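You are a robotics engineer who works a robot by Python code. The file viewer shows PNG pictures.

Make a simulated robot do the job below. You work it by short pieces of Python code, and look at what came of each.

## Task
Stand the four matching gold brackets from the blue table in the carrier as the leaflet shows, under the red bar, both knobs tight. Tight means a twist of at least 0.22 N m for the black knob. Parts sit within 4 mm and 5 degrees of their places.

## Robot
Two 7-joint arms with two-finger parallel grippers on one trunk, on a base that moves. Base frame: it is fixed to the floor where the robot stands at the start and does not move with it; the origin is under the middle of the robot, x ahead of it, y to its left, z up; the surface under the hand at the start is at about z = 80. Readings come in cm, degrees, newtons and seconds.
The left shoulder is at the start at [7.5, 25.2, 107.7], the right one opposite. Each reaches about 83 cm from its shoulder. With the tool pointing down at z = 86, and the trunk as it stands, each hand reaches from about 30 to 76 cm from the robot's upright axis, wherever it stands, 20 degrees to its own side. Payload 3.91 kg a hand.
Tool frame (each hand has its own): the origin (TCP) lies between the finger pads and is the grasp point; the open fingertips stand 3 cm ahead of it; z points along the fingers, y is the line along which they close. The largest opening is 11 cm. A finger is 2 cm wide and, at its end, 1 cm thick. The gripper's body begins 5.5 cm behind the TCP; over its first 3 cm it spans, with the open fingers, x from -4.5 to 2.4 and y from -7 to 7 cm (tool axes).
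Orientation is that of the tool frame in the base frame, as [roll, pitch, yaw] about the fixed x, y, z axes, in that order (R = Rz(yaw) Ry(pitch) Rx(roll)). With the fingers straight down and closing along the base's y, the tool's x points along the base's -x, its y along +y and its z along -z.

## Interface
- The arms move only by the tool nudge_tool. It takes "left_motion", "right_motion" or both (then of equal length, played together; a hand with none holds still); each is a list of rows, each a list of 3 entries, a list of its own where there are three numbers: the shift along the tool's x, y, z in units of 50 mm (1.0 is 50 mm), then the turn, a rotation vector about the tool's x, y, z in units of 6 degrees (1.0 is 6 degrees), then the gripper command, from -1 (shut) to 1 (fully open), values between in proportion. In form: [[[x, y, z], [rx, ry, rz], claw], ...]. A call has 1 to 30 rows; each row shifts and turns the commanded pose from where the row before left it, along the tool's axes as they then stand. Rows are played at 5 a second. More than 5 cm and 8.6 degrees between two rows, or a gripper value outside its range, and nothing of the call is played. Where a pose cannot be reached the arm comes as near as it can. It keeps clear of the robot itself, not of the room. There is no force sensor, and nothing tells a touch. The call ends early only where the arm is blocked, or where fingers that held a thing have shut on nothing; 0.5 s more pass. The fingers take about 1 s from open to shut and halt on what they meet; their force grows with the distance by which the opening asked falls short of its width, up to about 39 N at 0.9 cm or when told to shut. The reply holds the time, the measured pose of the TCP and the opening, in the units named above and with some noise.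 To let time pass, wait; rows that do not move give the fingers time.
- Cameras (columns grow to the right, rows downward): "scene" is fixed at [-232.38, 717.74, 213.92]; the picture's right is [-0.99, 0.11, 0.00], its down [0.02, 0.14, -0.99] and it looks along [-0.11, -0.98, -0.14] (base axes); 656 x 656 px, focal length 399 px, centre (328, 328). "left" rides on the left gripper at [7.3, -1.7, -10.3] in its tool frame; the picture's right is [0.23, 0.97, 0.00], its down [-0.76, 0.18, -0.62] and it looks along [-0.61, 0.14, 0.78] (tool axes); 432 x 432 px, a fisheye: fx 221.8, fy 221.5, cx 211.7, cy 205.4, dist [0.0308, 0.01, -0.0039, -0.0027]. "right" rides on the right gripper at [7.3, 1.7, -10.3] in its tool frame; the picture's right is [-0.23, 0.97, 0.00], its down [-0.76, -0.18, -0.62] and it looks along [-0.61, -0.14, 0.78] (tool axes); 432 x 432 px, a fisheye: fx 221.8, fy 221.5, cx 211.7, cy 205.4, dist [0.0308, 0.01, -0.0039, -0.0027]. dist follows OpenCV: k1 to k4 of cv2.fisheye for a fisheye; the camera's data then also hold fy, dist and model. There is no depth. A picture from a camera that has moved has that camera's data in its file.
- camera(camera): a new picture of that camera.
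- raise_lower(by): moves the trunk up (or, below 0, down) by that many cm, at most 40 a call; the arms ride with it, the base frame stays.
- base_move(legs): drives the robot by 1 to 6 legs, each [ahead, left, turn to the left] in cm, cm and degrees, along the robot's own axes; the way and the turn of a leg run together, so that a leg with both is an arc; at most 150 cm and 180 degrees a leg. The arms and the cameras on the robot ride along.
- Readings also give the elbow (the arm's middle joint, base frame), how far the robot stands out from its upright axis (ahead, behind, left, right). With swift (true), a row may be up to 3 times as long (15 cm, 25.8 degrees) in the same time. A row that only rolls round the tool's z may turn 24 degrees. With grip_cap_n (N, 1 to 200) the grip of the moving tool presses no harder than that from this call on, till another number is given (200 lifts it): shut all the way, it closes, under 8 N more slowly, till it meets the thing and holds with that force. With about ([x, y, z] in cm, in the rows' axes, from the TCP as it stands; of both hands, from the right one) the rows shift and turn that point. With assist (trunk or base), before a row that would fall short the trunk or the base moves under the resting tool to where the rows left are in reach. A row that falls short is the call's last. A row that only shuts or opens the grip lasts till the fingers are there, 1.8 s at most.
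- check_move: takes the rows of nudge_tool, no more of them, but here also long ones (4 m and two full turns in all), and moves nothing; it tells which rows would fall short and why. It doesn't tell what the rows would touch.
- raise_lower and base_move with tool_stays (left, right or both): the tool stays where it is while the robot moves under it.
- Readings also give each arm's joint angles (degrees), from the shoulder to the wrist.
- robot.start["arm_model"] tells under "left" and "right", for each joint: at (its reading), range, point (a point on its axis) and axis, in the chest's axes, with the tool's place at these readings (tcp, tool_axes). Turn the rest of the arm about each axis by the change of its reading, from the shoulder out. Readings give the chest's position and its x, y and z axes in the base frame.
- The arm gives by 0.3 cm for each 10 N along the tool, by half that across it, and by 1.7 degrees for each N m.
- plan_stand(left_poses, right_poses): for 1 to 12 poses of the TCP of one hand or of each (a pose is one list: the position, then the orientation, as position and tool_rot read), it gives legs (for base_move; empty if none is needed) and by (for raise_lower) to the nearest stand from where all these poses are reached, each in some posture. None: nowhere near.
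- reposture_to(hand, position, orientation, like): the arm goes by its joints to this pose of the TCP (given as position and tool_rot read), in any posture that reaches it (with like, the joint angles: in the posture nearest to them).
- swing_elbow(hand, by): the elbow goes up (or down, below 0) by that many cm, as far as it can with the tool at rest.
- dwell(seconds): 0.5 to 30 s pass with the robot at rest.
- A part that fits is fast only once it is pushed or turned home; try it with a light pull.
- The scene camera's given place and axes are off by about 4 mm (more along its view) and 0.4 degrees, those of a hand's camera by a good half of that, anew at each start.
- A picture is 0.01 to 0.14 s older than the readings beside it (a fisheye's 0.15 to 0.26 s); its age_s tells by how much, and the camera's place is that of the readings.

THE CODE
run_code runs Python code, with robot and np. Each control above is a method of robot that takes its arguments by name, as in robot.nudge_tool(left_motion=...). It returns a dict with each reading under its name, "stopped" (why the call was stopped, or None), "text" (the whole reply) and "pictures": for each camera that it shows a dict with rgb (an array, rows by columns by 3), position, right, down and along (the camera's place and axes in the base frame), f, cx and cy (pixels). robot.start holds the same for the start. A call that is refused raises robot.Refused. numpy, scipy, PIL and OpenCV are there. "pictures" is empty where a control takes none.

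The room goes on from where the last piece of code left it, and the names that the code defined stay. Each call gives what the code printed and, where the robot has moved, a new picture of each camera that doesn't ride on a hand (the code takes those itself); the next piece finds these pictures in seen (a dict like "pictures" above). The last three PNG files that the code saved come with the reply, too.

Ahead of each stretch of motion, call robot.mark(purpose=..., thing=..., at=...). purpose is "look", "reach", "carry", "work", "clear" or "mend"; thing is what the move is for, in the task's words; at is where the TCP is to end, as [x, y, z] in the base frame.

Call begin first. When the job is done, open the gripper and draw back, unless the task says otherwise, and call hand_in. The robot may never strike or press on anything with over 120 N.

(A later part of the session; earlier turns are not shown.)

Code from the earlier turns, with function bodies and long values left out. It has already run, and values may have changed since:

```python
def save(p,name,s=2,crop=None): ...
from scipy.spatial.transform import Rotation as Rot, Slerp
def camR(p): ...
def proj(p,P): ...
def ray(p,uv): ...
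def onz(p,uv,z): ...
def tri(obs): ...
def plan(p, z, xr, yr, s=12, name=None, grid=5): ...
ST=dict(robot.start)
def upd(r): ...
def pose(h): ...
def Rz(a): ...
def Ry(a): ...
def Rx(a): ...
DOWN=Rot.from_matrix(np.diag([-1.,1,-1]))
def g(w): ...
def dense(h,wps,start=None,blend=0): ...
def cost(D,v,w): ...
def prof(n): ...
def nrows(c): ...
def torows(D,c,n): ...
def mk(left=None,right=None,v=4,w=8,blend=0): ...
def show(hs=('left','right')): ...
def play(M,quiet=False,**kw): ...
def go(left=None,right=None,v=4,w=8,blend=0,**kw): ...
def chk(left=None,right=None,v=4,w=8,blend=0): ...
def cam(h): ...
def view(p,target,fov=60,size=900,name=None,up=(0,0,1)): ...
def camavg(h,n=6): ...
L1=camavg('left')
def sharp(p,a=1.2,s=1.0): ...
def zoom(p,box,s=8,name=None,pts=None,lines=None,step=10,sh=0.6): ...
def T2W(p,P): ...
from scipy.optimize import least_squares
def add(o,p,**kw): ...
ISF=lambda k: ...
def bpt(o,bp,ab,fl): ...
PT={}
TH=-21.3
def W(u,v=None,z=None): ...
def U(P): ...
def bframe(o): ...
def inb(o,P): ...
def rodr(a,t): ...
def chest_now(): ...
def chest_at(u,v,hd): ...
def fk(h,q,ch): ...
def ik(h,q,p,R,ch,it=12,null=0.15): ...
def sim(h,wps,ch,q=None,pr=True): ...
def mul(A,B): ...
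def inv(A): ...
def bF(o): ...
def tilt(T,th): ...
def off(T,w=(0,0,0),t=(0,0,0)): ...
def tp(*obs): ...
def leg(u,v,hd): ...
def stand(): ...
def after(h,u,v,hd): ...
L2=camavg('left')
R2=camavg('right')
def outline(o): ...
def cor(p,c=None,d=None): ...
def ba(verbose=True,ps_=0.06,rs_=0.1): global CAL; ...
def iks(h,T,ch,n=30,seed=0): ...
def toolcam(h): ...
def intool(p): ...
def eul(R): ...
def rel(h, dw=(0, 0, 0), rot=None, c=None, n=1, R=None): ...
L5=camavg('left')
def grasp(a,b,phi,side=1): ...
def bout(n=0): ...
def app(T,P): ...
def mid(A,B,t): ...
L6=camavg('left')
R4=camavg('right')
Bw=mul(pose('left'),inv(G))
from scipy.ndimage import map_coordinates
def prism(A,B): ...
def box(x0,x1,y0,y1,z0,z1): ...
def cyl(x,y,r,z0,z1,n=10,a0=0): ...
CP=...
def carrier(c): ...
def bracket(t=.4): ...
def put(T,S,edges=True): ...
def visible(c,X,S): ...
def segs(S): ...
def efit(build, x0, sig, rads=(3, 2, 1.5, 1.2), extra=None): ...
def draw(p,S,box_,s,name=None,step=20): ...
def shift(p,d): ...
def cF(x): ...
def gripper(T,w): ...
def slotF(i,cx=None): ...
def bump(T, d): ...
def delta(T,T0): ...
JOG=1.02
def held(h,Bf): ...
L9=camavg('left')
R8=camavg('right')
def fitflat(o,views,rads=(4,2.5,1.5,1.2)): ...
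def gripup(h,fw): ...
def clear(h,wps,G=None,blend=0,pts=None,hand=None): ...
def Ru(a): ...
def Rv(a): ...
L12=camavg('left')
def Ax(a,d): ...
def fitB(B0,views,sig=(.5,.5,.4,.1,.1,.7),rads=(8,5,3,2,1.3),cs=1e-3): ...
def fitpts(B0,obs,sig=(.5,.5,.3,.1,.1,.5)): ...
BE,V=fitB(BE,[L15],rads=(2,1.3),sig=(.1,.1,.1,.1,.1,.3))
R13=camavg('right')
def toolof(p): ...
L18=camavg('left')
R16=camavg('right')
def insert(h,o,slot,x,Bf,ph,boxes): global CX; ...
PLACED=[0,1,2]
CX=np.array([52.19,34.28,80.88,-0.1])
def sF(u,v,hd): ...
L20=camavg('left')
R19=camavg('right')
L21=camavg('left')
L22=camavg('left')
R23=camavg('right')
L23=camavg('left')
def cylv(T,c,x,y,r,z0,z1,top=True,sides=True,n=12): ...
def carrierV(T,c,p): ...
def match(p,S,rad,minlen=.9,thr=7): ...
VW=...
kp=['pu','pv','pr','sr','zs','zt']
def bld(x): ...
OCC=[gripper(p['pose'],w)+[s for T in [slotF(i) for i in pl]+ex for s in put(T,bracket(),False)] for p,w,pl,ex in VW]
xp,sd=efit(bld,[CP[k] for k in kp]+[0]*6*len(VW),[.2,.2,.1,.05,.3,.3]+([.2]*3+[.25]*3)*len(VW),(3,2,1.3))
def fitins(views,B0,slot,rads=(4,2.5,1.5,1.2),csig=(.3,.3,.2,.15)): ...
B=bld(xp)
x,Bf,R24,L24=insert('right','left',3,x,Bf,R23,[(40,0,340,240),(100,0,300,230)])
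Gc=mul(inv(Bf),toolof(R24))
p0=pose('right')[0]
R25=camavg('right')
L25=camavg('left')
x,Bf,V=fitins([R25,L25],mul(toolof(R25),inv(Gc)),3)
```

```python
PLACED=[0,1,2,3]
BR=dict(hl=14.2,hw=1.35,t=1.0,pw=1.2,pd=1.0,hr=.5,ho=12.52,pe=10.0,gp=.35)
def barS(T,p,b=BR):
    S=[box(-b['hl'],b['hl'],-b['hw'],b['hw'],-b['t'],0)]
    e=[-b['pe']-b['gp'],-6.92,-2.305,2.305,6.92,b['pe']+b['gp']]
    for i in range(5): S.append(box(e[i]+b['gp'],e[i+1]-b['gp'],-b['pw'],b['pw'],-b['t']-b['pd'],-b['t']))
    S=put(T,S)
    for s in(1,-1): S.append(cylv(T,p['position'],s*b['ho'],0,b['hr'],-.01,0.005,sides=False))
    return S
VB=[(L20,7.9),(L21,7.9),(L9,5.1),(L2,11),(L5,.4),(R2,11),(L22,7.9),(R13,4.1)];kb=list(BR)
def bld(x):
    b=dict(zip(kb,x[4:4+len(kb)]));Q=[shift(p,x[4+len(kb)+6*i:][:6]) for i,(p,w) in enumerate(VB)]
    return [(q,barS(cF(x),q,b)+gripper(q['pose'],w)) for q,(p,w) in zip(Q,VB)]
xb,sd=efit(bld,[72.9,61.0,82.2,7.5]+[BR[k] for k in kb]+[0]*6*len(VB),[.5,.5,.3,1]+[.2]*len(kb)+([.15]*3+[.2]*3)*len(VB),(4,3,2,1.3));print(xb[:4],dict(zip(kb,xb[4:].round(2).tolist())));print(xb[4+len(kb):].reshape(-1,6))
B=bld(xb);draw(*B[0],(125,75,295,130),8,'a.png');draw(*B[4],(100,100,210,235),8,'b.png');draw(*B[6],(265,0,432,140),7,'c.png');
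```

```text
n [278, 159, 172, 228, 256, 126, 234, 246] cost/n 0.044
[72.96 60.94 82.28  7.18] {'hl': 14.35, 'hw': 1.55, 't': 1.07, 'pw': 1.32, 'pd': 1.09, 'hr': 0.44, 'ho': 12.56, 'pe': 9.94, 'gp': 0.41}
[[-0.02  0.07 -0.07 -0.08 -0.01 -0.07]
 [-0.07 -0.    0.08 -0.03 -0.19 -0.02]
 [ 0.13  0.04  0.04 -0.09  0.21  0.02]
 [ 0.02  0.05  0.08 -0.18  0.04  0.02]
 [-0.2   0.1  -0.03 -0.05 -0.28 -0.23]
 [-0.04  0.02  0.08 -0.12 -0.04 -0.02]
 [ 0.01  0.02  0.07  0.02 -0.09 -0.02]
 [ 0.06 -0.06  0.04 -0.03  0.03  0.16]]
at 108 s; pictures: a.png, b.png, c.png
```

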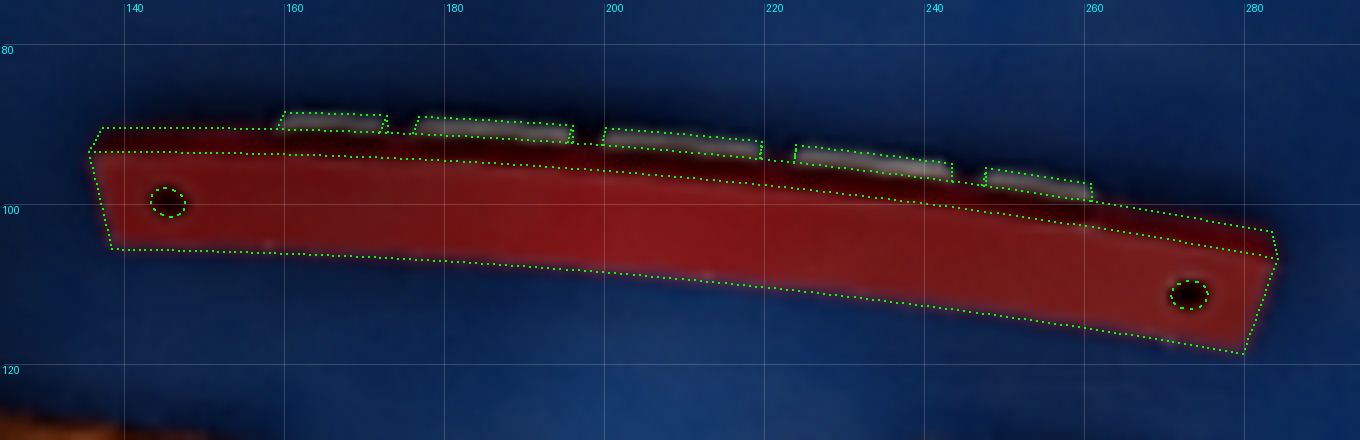

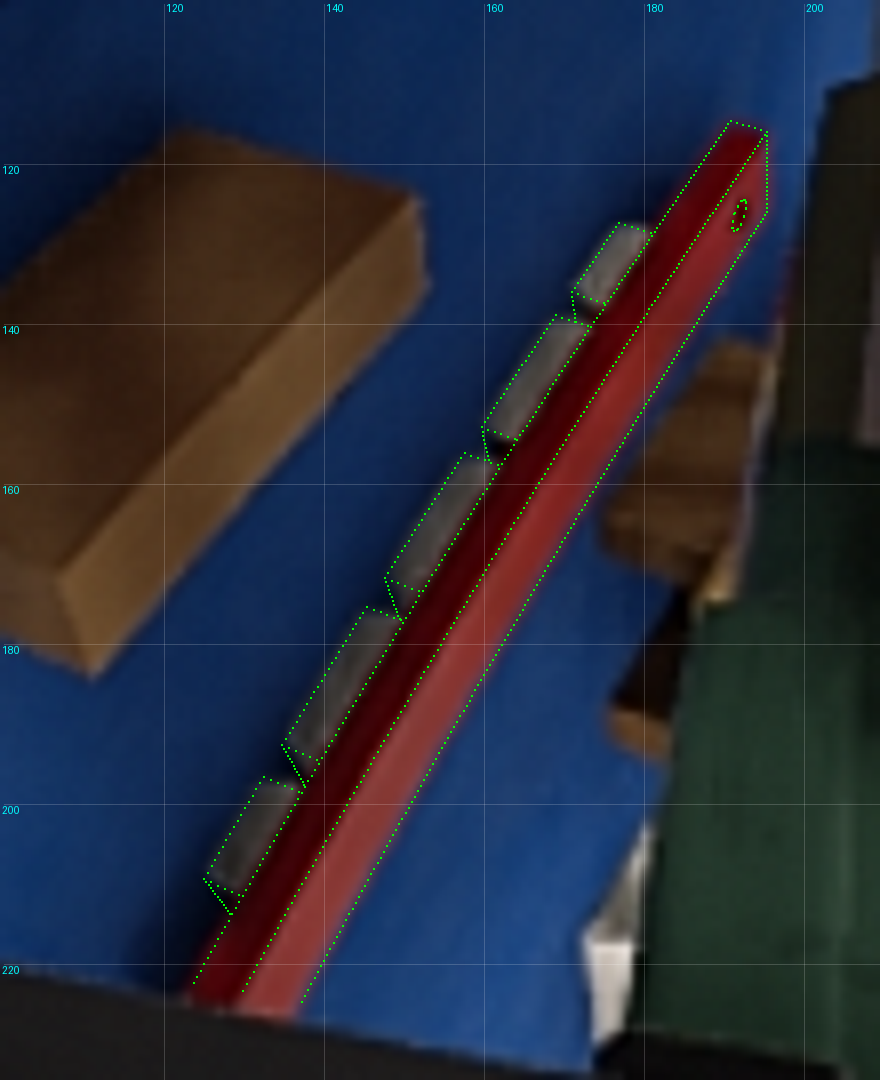

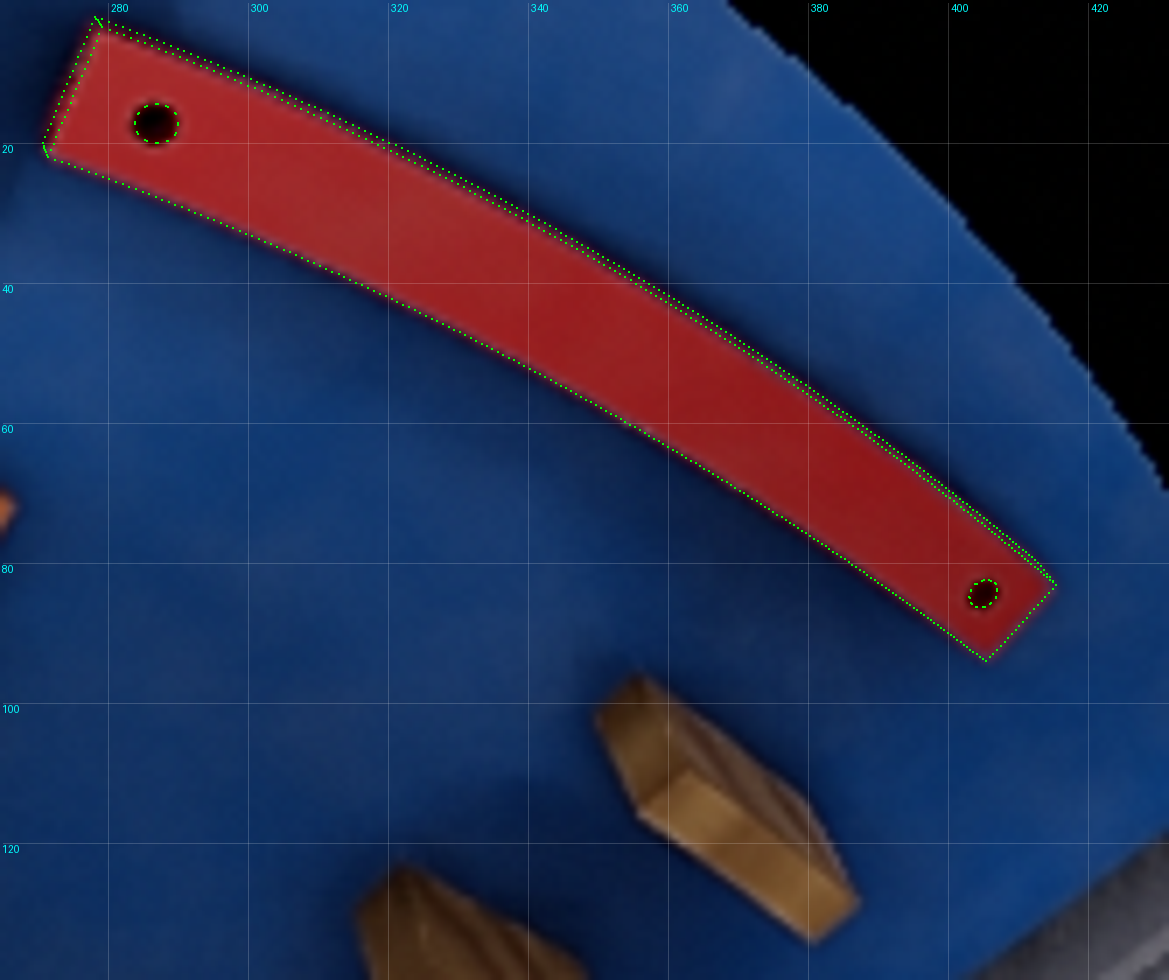

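```python
BR.update(hl=14.32,hw=1.52,t=1.03,pw=1.32,pd=1.03,hr=.46,ho=12.53,pe=9.95,gp=.41)
BAR=cF(xb);GB=(np.array([-4.0,0,1.4]),DOWN);TB=mul(BAR,GB);print(U(TB[0]))
TR=pose('right');TL=pose('left')
RO=(W(55.3,10.5,105),Rz(TH+90)*Ry(-42)*DOWN)
robot.mark(purpose='clear',thing='fourth gold bracket',at=off(TR,(-4,0,6))[0].tolist())
play({'right_motion':rel('right',c=g(2.4))+rel('right',(-.8,0,1),c=g(2.4))+rel('right',(-3.2,0,5),n=2,c=g(2.4))})
wr=[(W(48,20,106),mid(TR[1],RO[1],.25),g(4)),(*RO,1)];wl=[(W(66,60,100),mid(TL[1],TB[1],.9),g(7)),(*off(TB,(0,0,5.5)),g(6))]
clear('right',wr,None,3);clear('left',wl+[TB],None,3);sim('right',wr,chest_now());sim('left',wl+[TB],chest_now())
t=robot.check_move(**mk(wl+[TB],wr,blend=3))['text'];print(t);assert t.startswith('every')
robot.mark(purpose='reach',thing='red bar',at=TB[0].tolist())
go(wl,wr,blend=3)
L26=camavg('left');R26=camavg('right')
draw(L26,barS(BAR,L26)+gripper(toolof(L26),6),(60,0,380,260),3,'l.png');draw(R26,carrierV(cF(CX),CP,R26)+[s for i in PLACED for s in put(slotF(i),bracket())],(80,0,330,230),5,'r.png');
```

```text
[68.99 60.44 83.68]
right [52.93, 8.58, 101.19] [179.6, 66.4, 158.4] w 2.4 q [141.3, 4.3, -99.5, 133.0, 42.2, -105.5, 119.6] el [36.94, -14.56, 118.53]
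t 109.2 base [15.2, 26.39, -29.4] chest [20.04, 23.51, 108.61] stopped None
{'hand': {'postL': 18.1, 'postR': 4.8, 'leaf': 26.4, 'placed': 2.9, 'zmin': 95.9, 'umax': 62.3}}
{'hand': {'postL': 9.5, 'postR': 31.8, 'leaf': 23.2, 'placed': 13.6, 'zmin': 80.7, 'umax': 74.6}}
r q [146.  35. -95. 141.  48. -72.  86.] err 0.0/0.0 elbow [ 32. -16. 119.] wrist [ 32.  14. 115.] minz 119
r q [129.  43. -81.  92. 127. -75. -48.] err 0.0/0.0 elbow [ 31. -20. 112.] wrist [ 55.  -2. 119.] minz 112
l q [ 129.   55.  -82.   84.   93. -101.   36.] err 0.0/0.0 elbow [ 40.  76. 111.] wrist [ 65.  61. 119.] minz 110
l q [121.  51. -89.  76.  90. -91.  40.] err 0.0/0.0 elbow [ 42.  75. 108.] wrist [ 69.  60. 108.] minz 108
l q [116.  51. -91.  76.  88. -85.  40.] err 0.0/0.0 elbow [ 42.  74. 106.] wrist [ 69.  60. 103.] minz 106
every row is in reach
left [86.21, 31.36, 89.12] [179.7, 0.1, 165.8] w 5.88 q [114.9, 51.0, -78.3, 76.2, 84.2, -95.6, 39.7] el [65.63, 54.19, 105.45]
right [55.52, -10.36, 105.01] [180.0, 42.2, -111.4] w 10.99 q [135.0, 43.1, -90.2, 91.6, 132.5, -71.1, -51.8] el [21.55, -29.8, 113.46]
t 113.5 base [15.19, 26.39, -29.4] chest [20.01, 23.53, 108.65] stopped None
at 113 s; pictures: scene, l.png, r.png
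```

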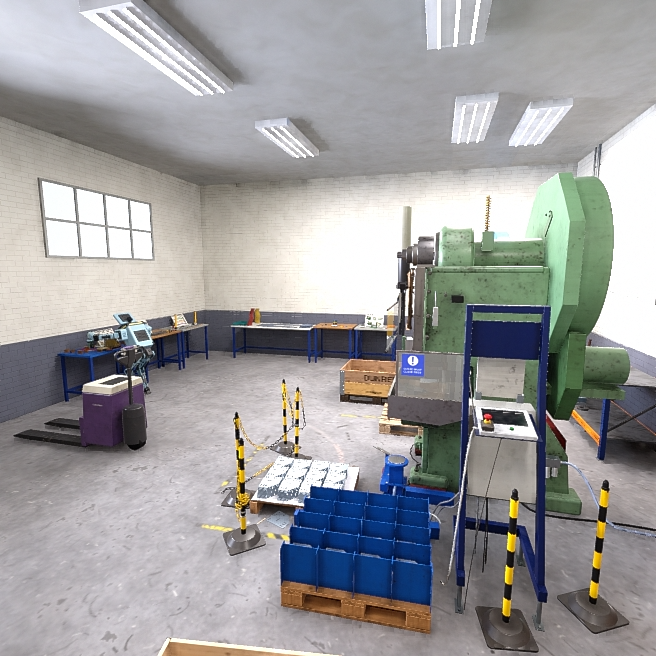

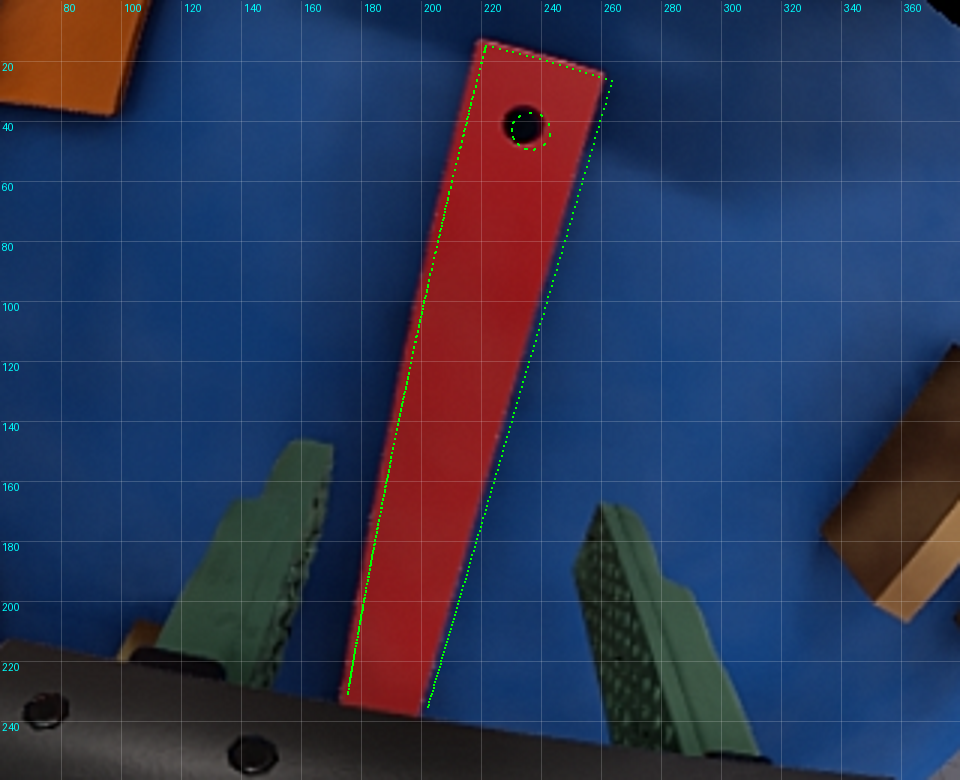

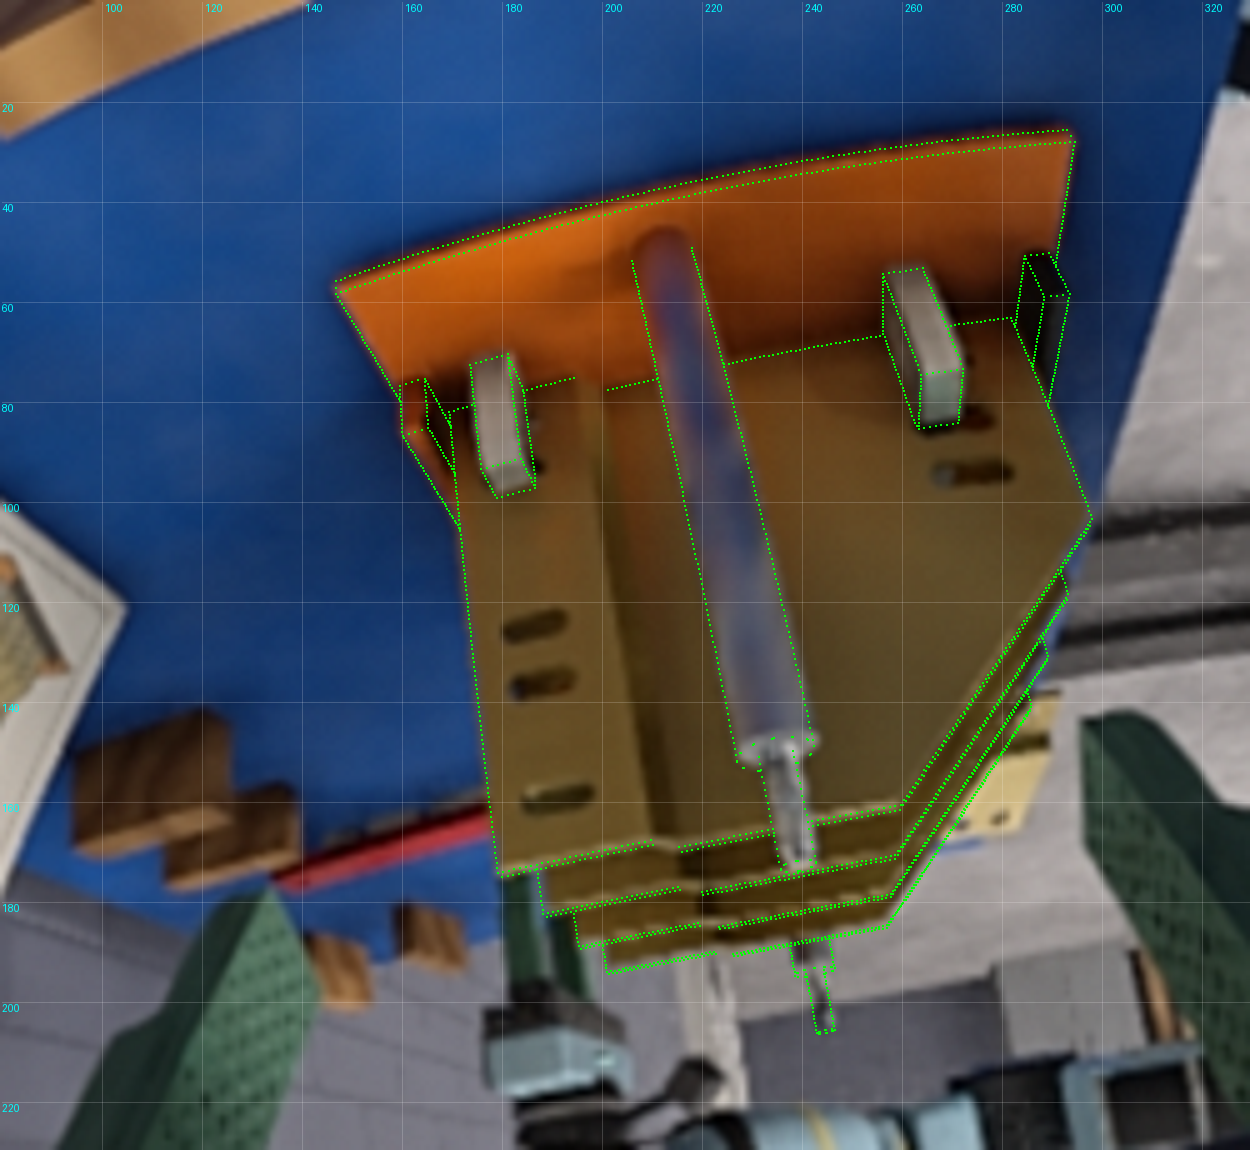

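```python
def bump0(T,d): return T[0]+W(d[:3]),Rot.from_rotvec(W(np.radians(d[3:])))*T[1]
xb2,sd=efit(lambda x:[(L26,barS(bump0(BAR,x),L26)+gripper(toolof(L26),5.9))],np.zeros(6),[.4,.4,.3,.2,.2,.5],(4,3,2,1.3));print(xb2,sd)
BAR2=mul(mul(pose('left'),inv(toolof(L26))),bump0(BAR,xb2));TB=mul(BAR2,GB);print(U(TB[0]))
assert abs(TB[0][2]-83.7)<.6
go([(*off(TB,(0,0,2.5)),g(5)),(*TB,g(4.4))],v=1.6);print(U(pose('left')[0]))
play({'left_motion':rel('left',c=-1)})
assert 2.6<ST['left_grip_width']<3.3
def barF(cx=None): return mul(cF(CX if cx is None else cx),(np.array([CP['pu'],0,CP['zs']+BR['t']]),Rz(-90)))
CX=np.array([52.18,34.3,80.85,-0.1])
IB=mul(barF(),GB);print(U(IB[0]))
BARP=np.array([[a,b,z] for a in np.linspace(-14.3,14.3,30) for b in(-1.5,1.5) for z in(0,-1 if abs(a)>10 else -2)])
wl=[off(TB,(0,0,8)),(W(66,57,105.5),mid(TB[1],IB[1],.25)),off(IB,(1,1,6.5)),off(IB,(0,0,3.6))]
clear('left',wl,GB,2,pts=BARP);sim('left',wl+[IB],chest_now());M=mk(wl,blend=2,v=3.2,w=7);t=robot.check_move(**M)['text'];print(t)
```

```text
n [160] cost/n 0.016
[-0.07 -0.26  0.18 -0.02 -0.02 -0.13] [0.02 0.01 0.07 0.19 0.19 0.06]
[68.9  60.06 83.67]
left [86.23, 30.93, 83.66] [-180.0, 0.0, 165.7] w 4.57 q [109.3, 50.1, -78.7, 75.2, 82.1, -90.0, 39.5] el [65.56, 53.76, 103.26]
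t 114.8 base [15.19, 26.4, -29.4] chest [20.01, 23.53, 108.65] stopped None
[69.1  60.14 83.66]
left [86.23, 30.97, 83.67] [-180.0, 0.0, 165.8] w 2.96 q [109.3, 50.1, -78.7, 75.3, 82.0, -90.0, 39.6] el [65.53, 54.12, 102.88]
t 115.3 base [15.19, 26.4, -29.4] chest [20.01, 23.53, 108.65] stopped None
[ 53.7   38.3  100.11]
{'load': {'postL': 1.8, 'postR': 1.8, 'leaf': 14.1, 'placed': 2.8, 'zmin': 80.3, 'umax': 87.4}, 'hand': {'postL': 5.8, 'postR': 15.1, 'leaf': 22.9, 'placed': 3.6, 'zmin': 80.7, 'umax': 74.7}}
l q [118.  51. -79.  77.  86. -98.  40.] err 0.0/0.0 elbow [ 42.  74. 107.] wrist [ 69.  60. 111.] minz 103
l q [ 135.   48.  -82.   78.   96. -110.   22.] err 0.0/0.0 elbow [ 42.  73. 114.] wrist [ 66.  57. 124.] minz 107
l q [ 143.   36.  -87.  100.  110. -102.  -16.] err 0.0/0.0 elbow [ 44.  67. 118.] wrist [ 55.  39. 126.] minz 114
l q [141.  36. -89. 104. 109. -98. -13.] err 0.0/0.0 elbow [ 44.  67. 117.] wrist [ 54.  38. 123.] minz 117
l q [138.  37. -91. 107. 106. -95. -12.] err 0.0/0.0 elbow [ 45.  68. 116.] wrist [ 54.  38. 119.] minz 116
every row is in reach
at 115 s; pictures: scene
```

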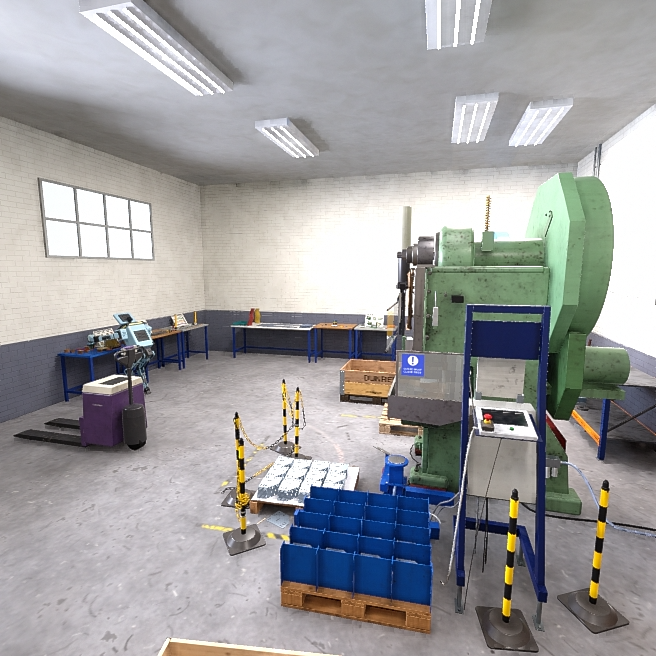

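```python
robot.mark(purpose='carry',thing='red bar',at=IB[0].tolist())
wl=[off(TB,(0,0,8)),(W(66,57,106.5),mid(TB[1],IB[1],.25)),off(IB,(1,1,7)),off(IB,(0,0,3.9))]
go(wl,blend=2,v=3.2,w=7)
L27=camavg('left');R27=camavg('right')
def fitbar(views,B0,rads=(3,2,1.4,1.1)):
    hands=[s for p in views for s in gripper(toolof(p),ST[p['hand']+'_grip_width'])]
    def bld(x):
        S=list(hands)
        for i in PLACED: S+=put(slotF(i,x),bracket(),False)
        Q=[shift(p,x[10+6*i:16+6*i]) for i,p in enumerate(views)]
        return [(q,S+carrierV(cF(x),CP,q)+barS(bump0(B0,x[4:10]),q)) for q in Q]
    x,sd=efit(bld,np.r_[CX,np.zeros(6+6*len(views))],[.3,.3,.2,.2]+[.2,.3,.3,1.5,.5,.5]+[.1,.1,.1,.15,.15,.15]*len(views),rads)
    B=bump0(B0,x[4:10]);T=barF(x);print('carrier',x[:4],'corr',x[4:10],'cams',x[10:])
    print('holeL',U(app(B,[-BR['ho'],0,-1])-app(T,[-BR['ho'],0,-1])),'holeR',U(app(B,[BR['ho'],0,-1])-app(T,[BR['ho'],0,-1])),'rot',np.degrees(U((B[1]*T[1].inv()).as_rotvec())))
    return x,B,bld(x)
x,Bb,V=fitbar([L27,R27],mul(toolof(L27),inv(GB)))
draw(*V[0],(100,0,340,200),6,'l.png');draw(*V[1],(180,130,300,240),10,'r.png');
```

```text
left [64.18, 16.06, 104.06] [178.8, 1.0, 70.8] w 3.1 q [140.1, 36.6, -86.8, 104.5, 107.3, -98.7, -10.1] el [65.95, 46.45, 117.19]
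t 119.8 base [15.2, 26.4, -29.4] chest [20.09, 23.47, 108.7] stopped None
n [201, 381] cost/n 0.058
carrier [52.1  34.27 80.77 -0.16] corr [ 0.12 -0.06 -0.26 -0.49 -0.11  0.67] cams [-0.02  0.14 -0.   -0.11  0.02 -0.14  0.04 -0.03  0.12 -0.02 -0.07  0.19]
holeL [ 0.02 -0.05  3.6 ] holeR [ 1.31 -0.02  4.24] rot [-1.45 -1.22  2.96]
at 120 s; pictures: scene, l.png, r.png
```

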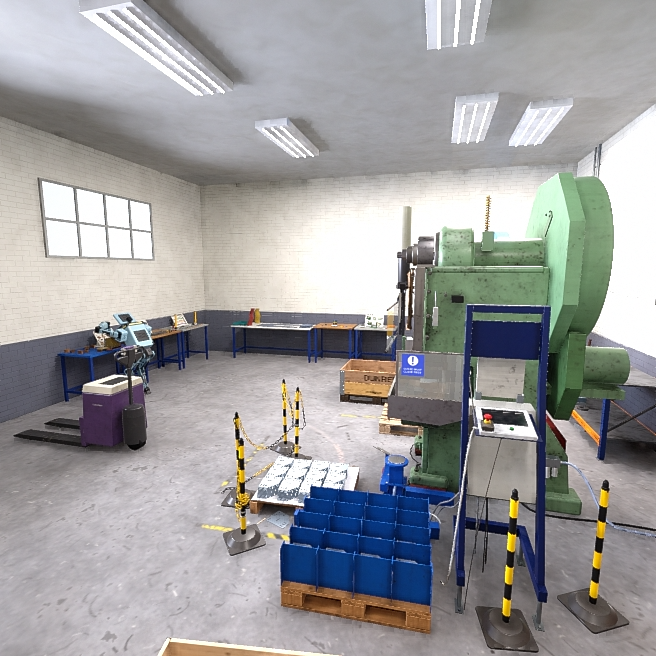

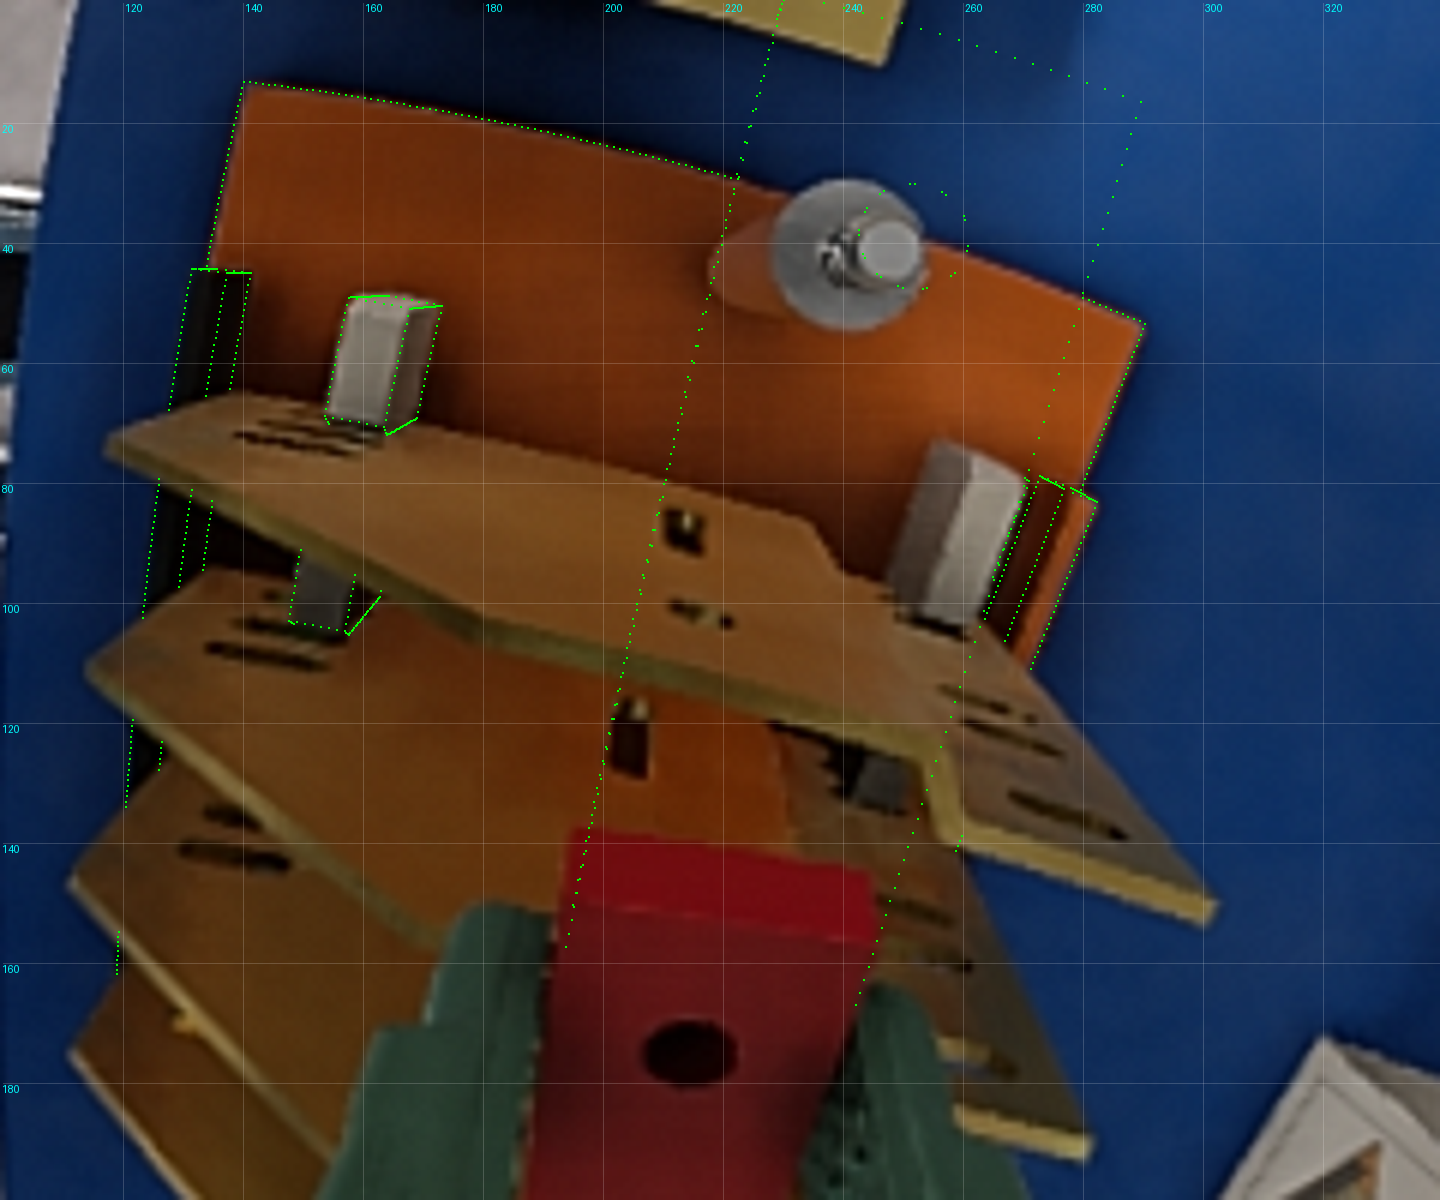

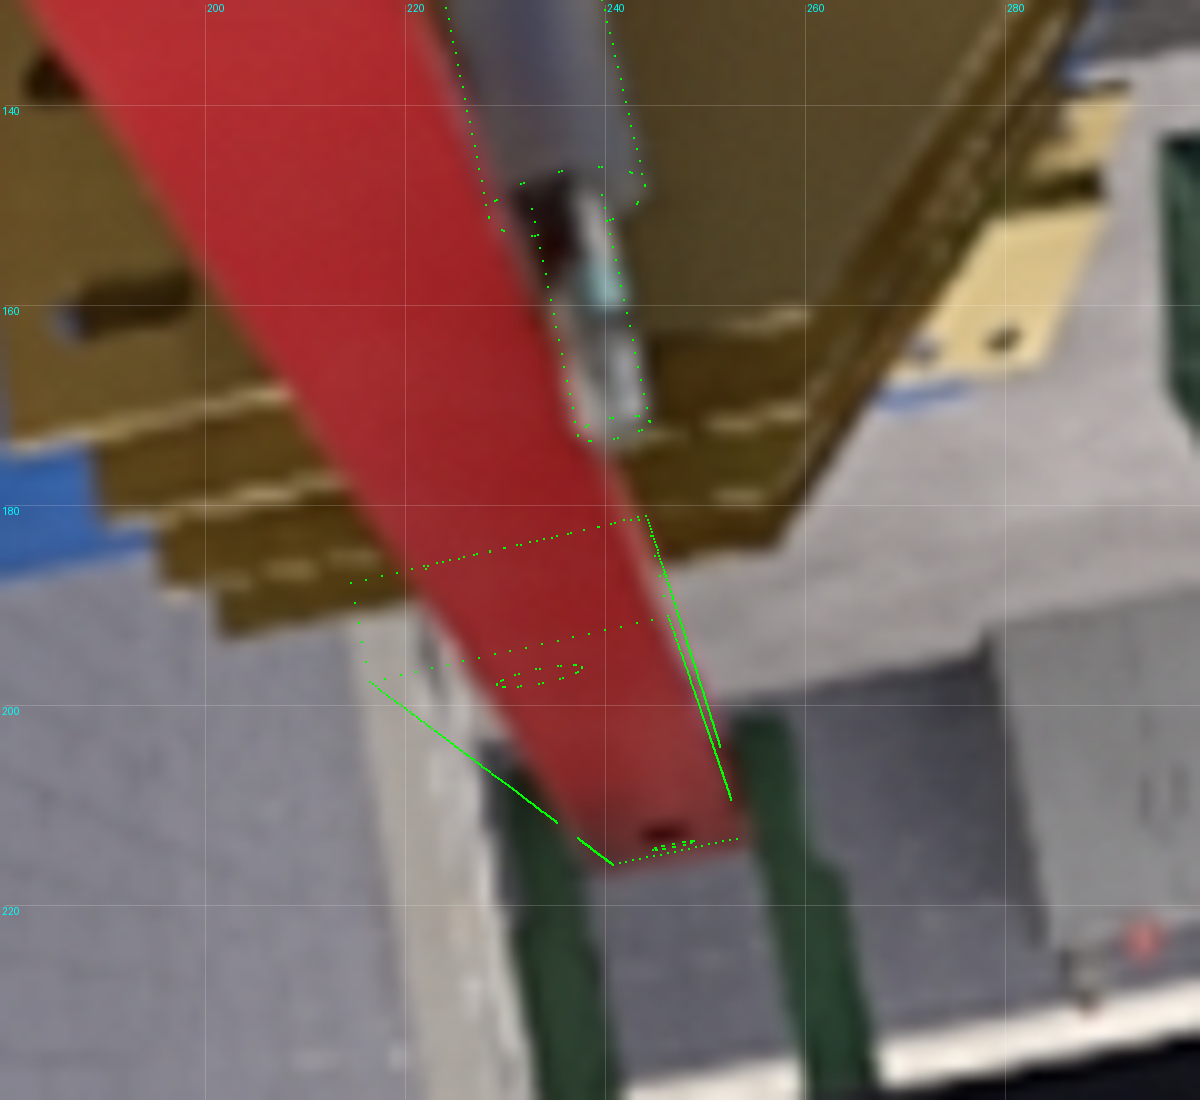

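```python
print(ST['text'])
L28=camavg('left');R28=camavg('right')
zoom(R28,(0,0,432,280),3,'r.png',step=20);zoom(L28,(0,0,432,280),3,'l.png',step=20);zoom(R26,(0,0,432,280),3,'r_before.png',step=20);
```

```text
time: 119.8
left_position: [64.18, 16.06, 104.06]
left_tool_rot: [178.8, 1.0, 70.8]
left_grip_width: 3.1
left_joint angles: [140.1, 36.6, -86.8, 104.5, 107.3, -98.7, -10.1]
left_elbow: [65.95, 46.45, 117.19]
right_position: [55.7, -10.42, 104.77]
right_tool_rot: [180.0, 42.2, -111.4]
right_grip_width: 10.99
right_joint angles: [134.8, 43.1, -90.0, 91.5, 132.4, -71.1, -51.8]
right_elbow: [21.67, -29.7, 113.89]
left joints allow a turn about the tool's z of: [160.0, -190.0]
trunk travel left (down, up): [-34.0, 17.5]
robot x, y, heading: [15.2, 26.4, -29.4]
stands out: [61.1, 30.8, 49.1, 52.5]
chest position: [20.09, 23.47, 108.7]
chest axes: [[0.7439, -0.4178, -0.5216], [0.4895, 0.872, -0.0004], [0.455, -0.255, 0.8532]]
at 120 s; pictures: r.png, l.png, r_before.png
```

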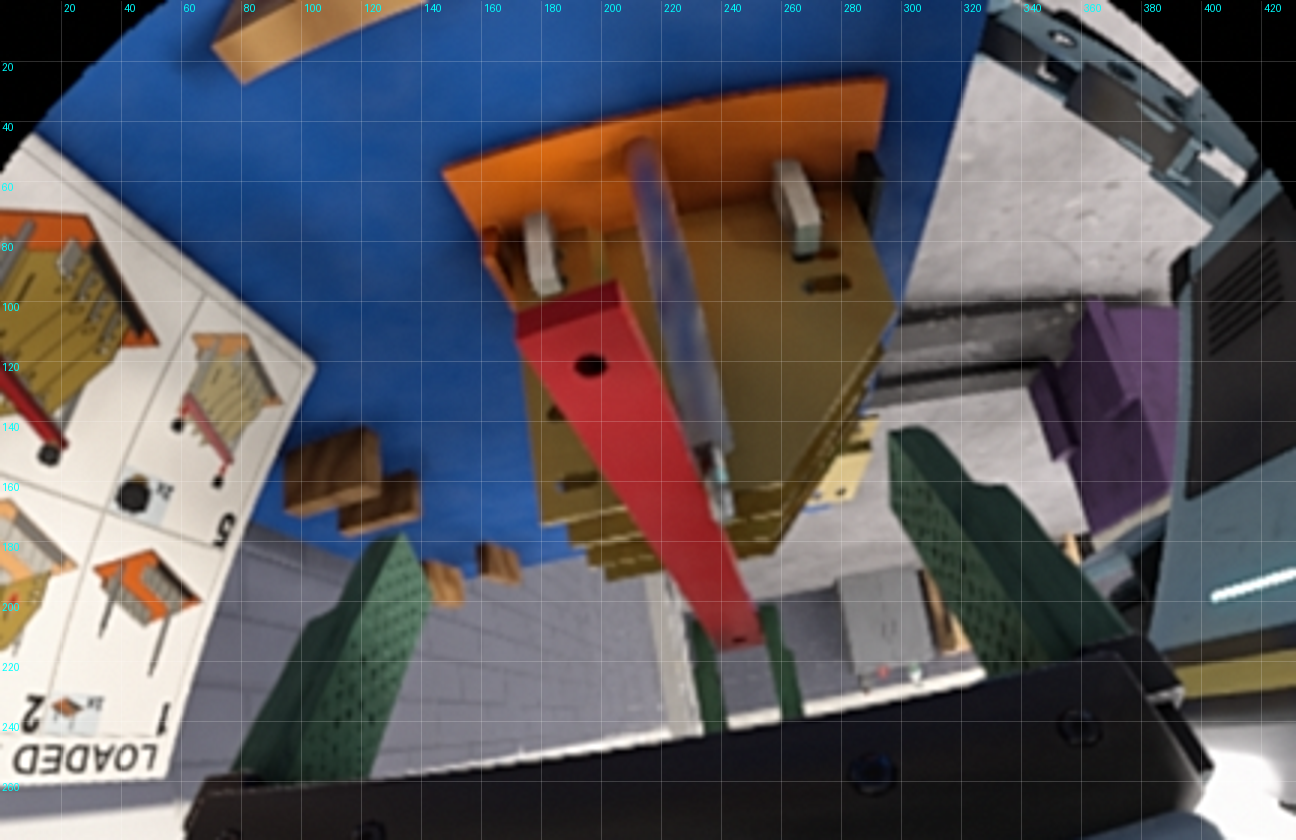

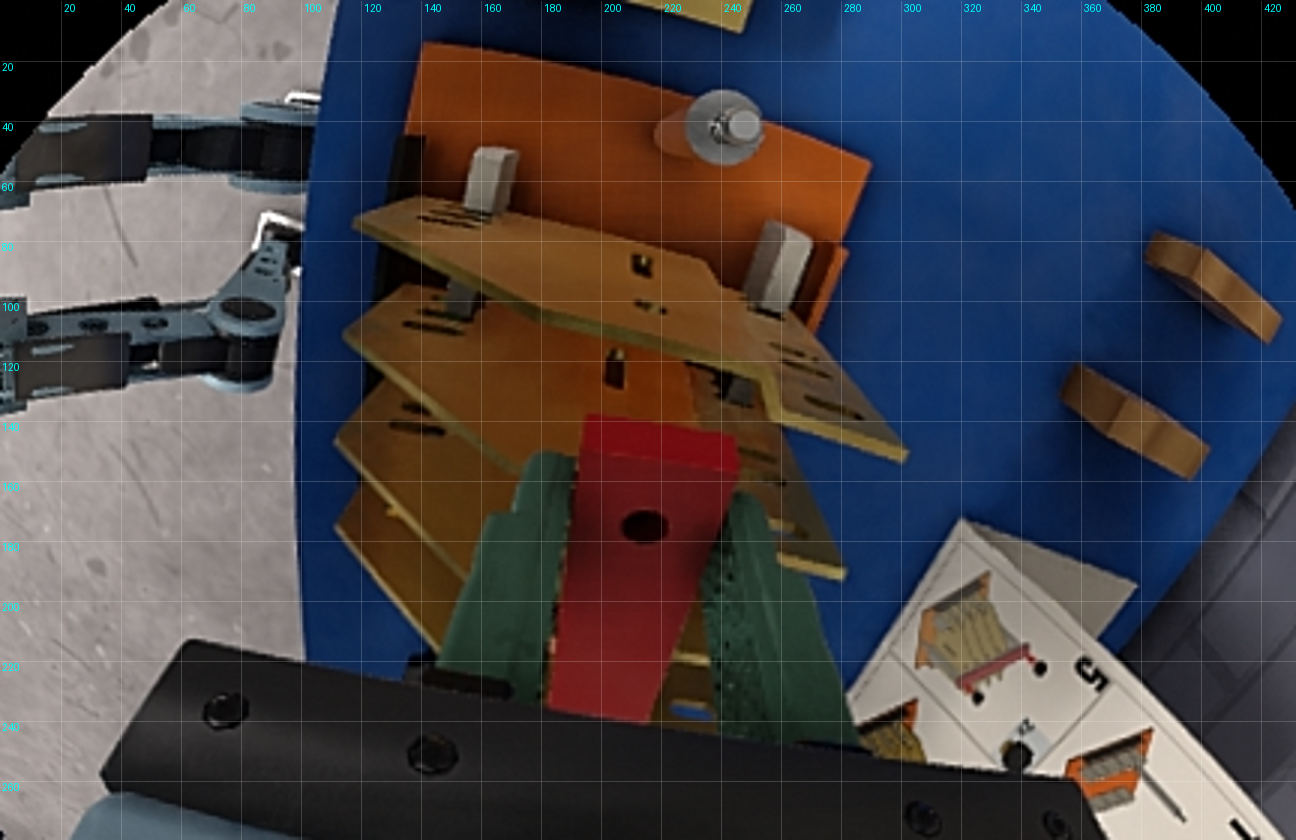

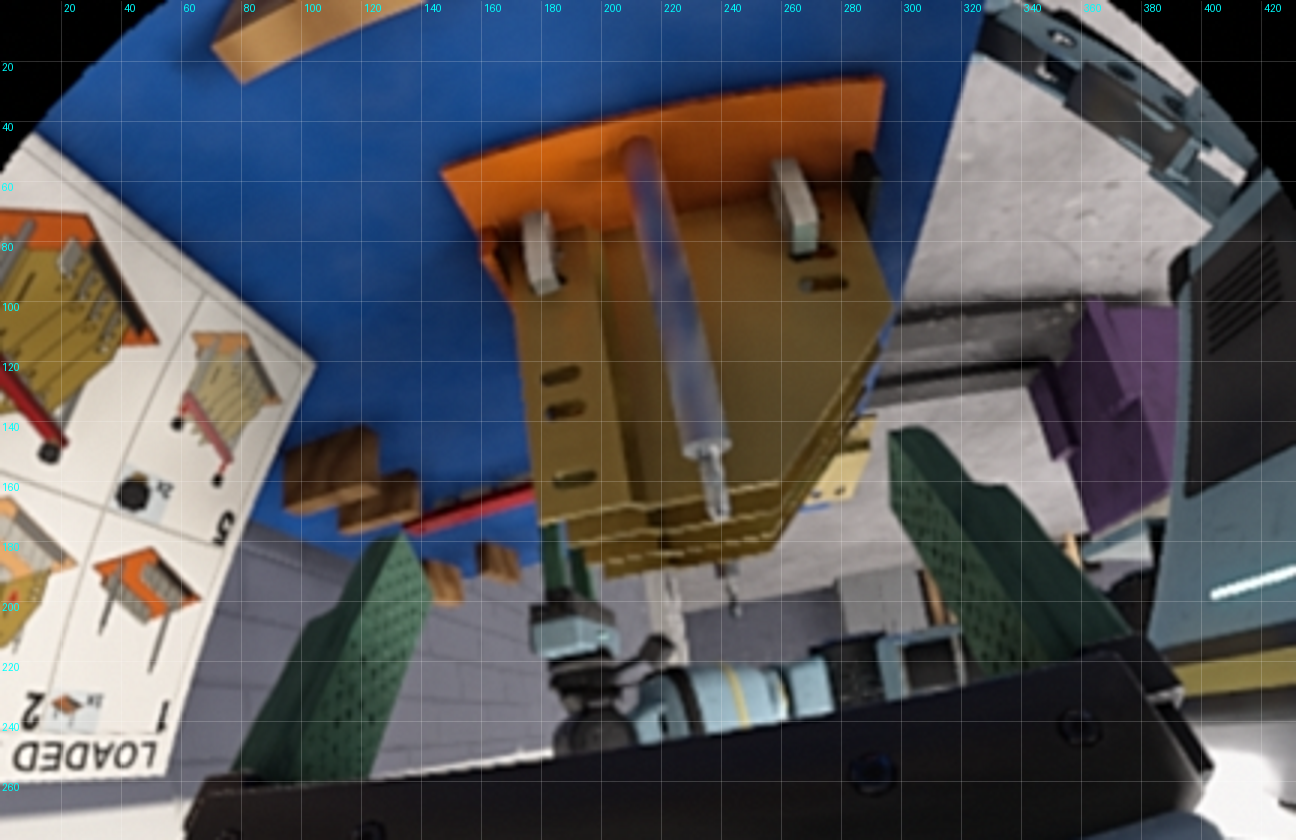

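```python
hl,hw,ho=BR['hl'],BR['hw'],BR['ho']
obs=[(R28,(hl,hw,0),(171.5,112.5)),(R28,(hl,-hw,0),(208,103)),(R28,(ho,0,0),(196.5,121.5)),(R28,(-hl,hw,0),(238,217)),(R28,(-hl,-hw,0),(255,214)),(R28,(-ho,0,0),(246,212.7)),(L28,(-hl,-hw,0),(193,150)),(L28,(-hl,hw,0),(246.5,156.5)),(L28,(-ho,0,0),(214.3,175))]
s=least_squares(lambda d:np.concatenate([proj(p,app(bump0(barF(),d),P))-uv for p,P,uv in obs]),[1,-9,1,13,0,8]);print(s.x,s.fun.round(1))
x,Bb,V=fitbar([L28,R28],bump0(barF(),s.x))
print('centre',U(Bb[0]),'ends',U(app(Bb,[[-hl,0,0],[hl,0,0]])))
print('pad bottoms',U(app(Bb,[[a,0,-2.06] for a in(-6.9,-4.6,-2.3,0,2.3,4.6)])))
Gn=mul(inv(toolof(L28)),Bb);print('in tool: hole',app(Gn,[-ho,0,0]),'end',app(Gn,[[-hl,0,0],[-hl,0,-1]]),np.degrees((Gn[1]*DOWN).as_rotvec()))
draw(*V[0],(150,100,290,250),6,'l.png');draw(V[1][0],V[1][1]+[s for i in PLACED for s in put(slotF(i,x),bracket())],(140,20,310,240),6,'r.png')
zoom(L28,(0,0,432,280),3,'l2.png',step=0,lines=[outline('B')],pts=[PT['lfL'],PT['lfR']]+list(app(BE,[[a,b,.4+JOG*(a>10)] for a in(5.6,8,16.1,18) for b in(2.7,11.4)])));
```

```text
[ 1.48 -7.58  1.34 12.4   3.29  6.19] [ 0.1  0.2 -0.4 -0.5  0.5  0.2  0.8 -0.4 -0.6  0.4 -0.9 -0.  -0.3 -0.1 -0.1 -0.3  0.3  0.4]
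n [374, 471] cost/n 0.047
carrier [52.16 34.24 80.76 -0.18] corr [ 0.05 -0.09  0.04  0.15 -0.26  0.08] cams [-0.04  0.07 -0.02 -0.3   0.13 -0.06 -0.02 -0.03  0.08 -0.03 -0.1   0.21]
holeL [ 0.18 -7.76  4.25] holeR [ 2.79 -7.02 -1.25] rot [12.53  3.02  6.38]
centre [ 55.22  26.63 100.09] ends [[ 53.77  40.53 103.23]
 [ 56.67  12.73  96.95]]
pad bottoms [[54.39 33.77 99.6 ]
 [54.62 31.53 99.09]
 [54.86 29.3  98.59]
 [55.09 27.07 98.08]
 [55.32 24.84 97.58]
 [55.56 22.61 97.08]]
in tool: hole [ 0.47 -0.02  1.29] end [[ 2.2  -0.13  0.87]
 [ 2.44 -0.2   1.84]] [ 3.87 13.6  -4.  ]
at 120 s; pictures: l.png, r.png, l2.png
```

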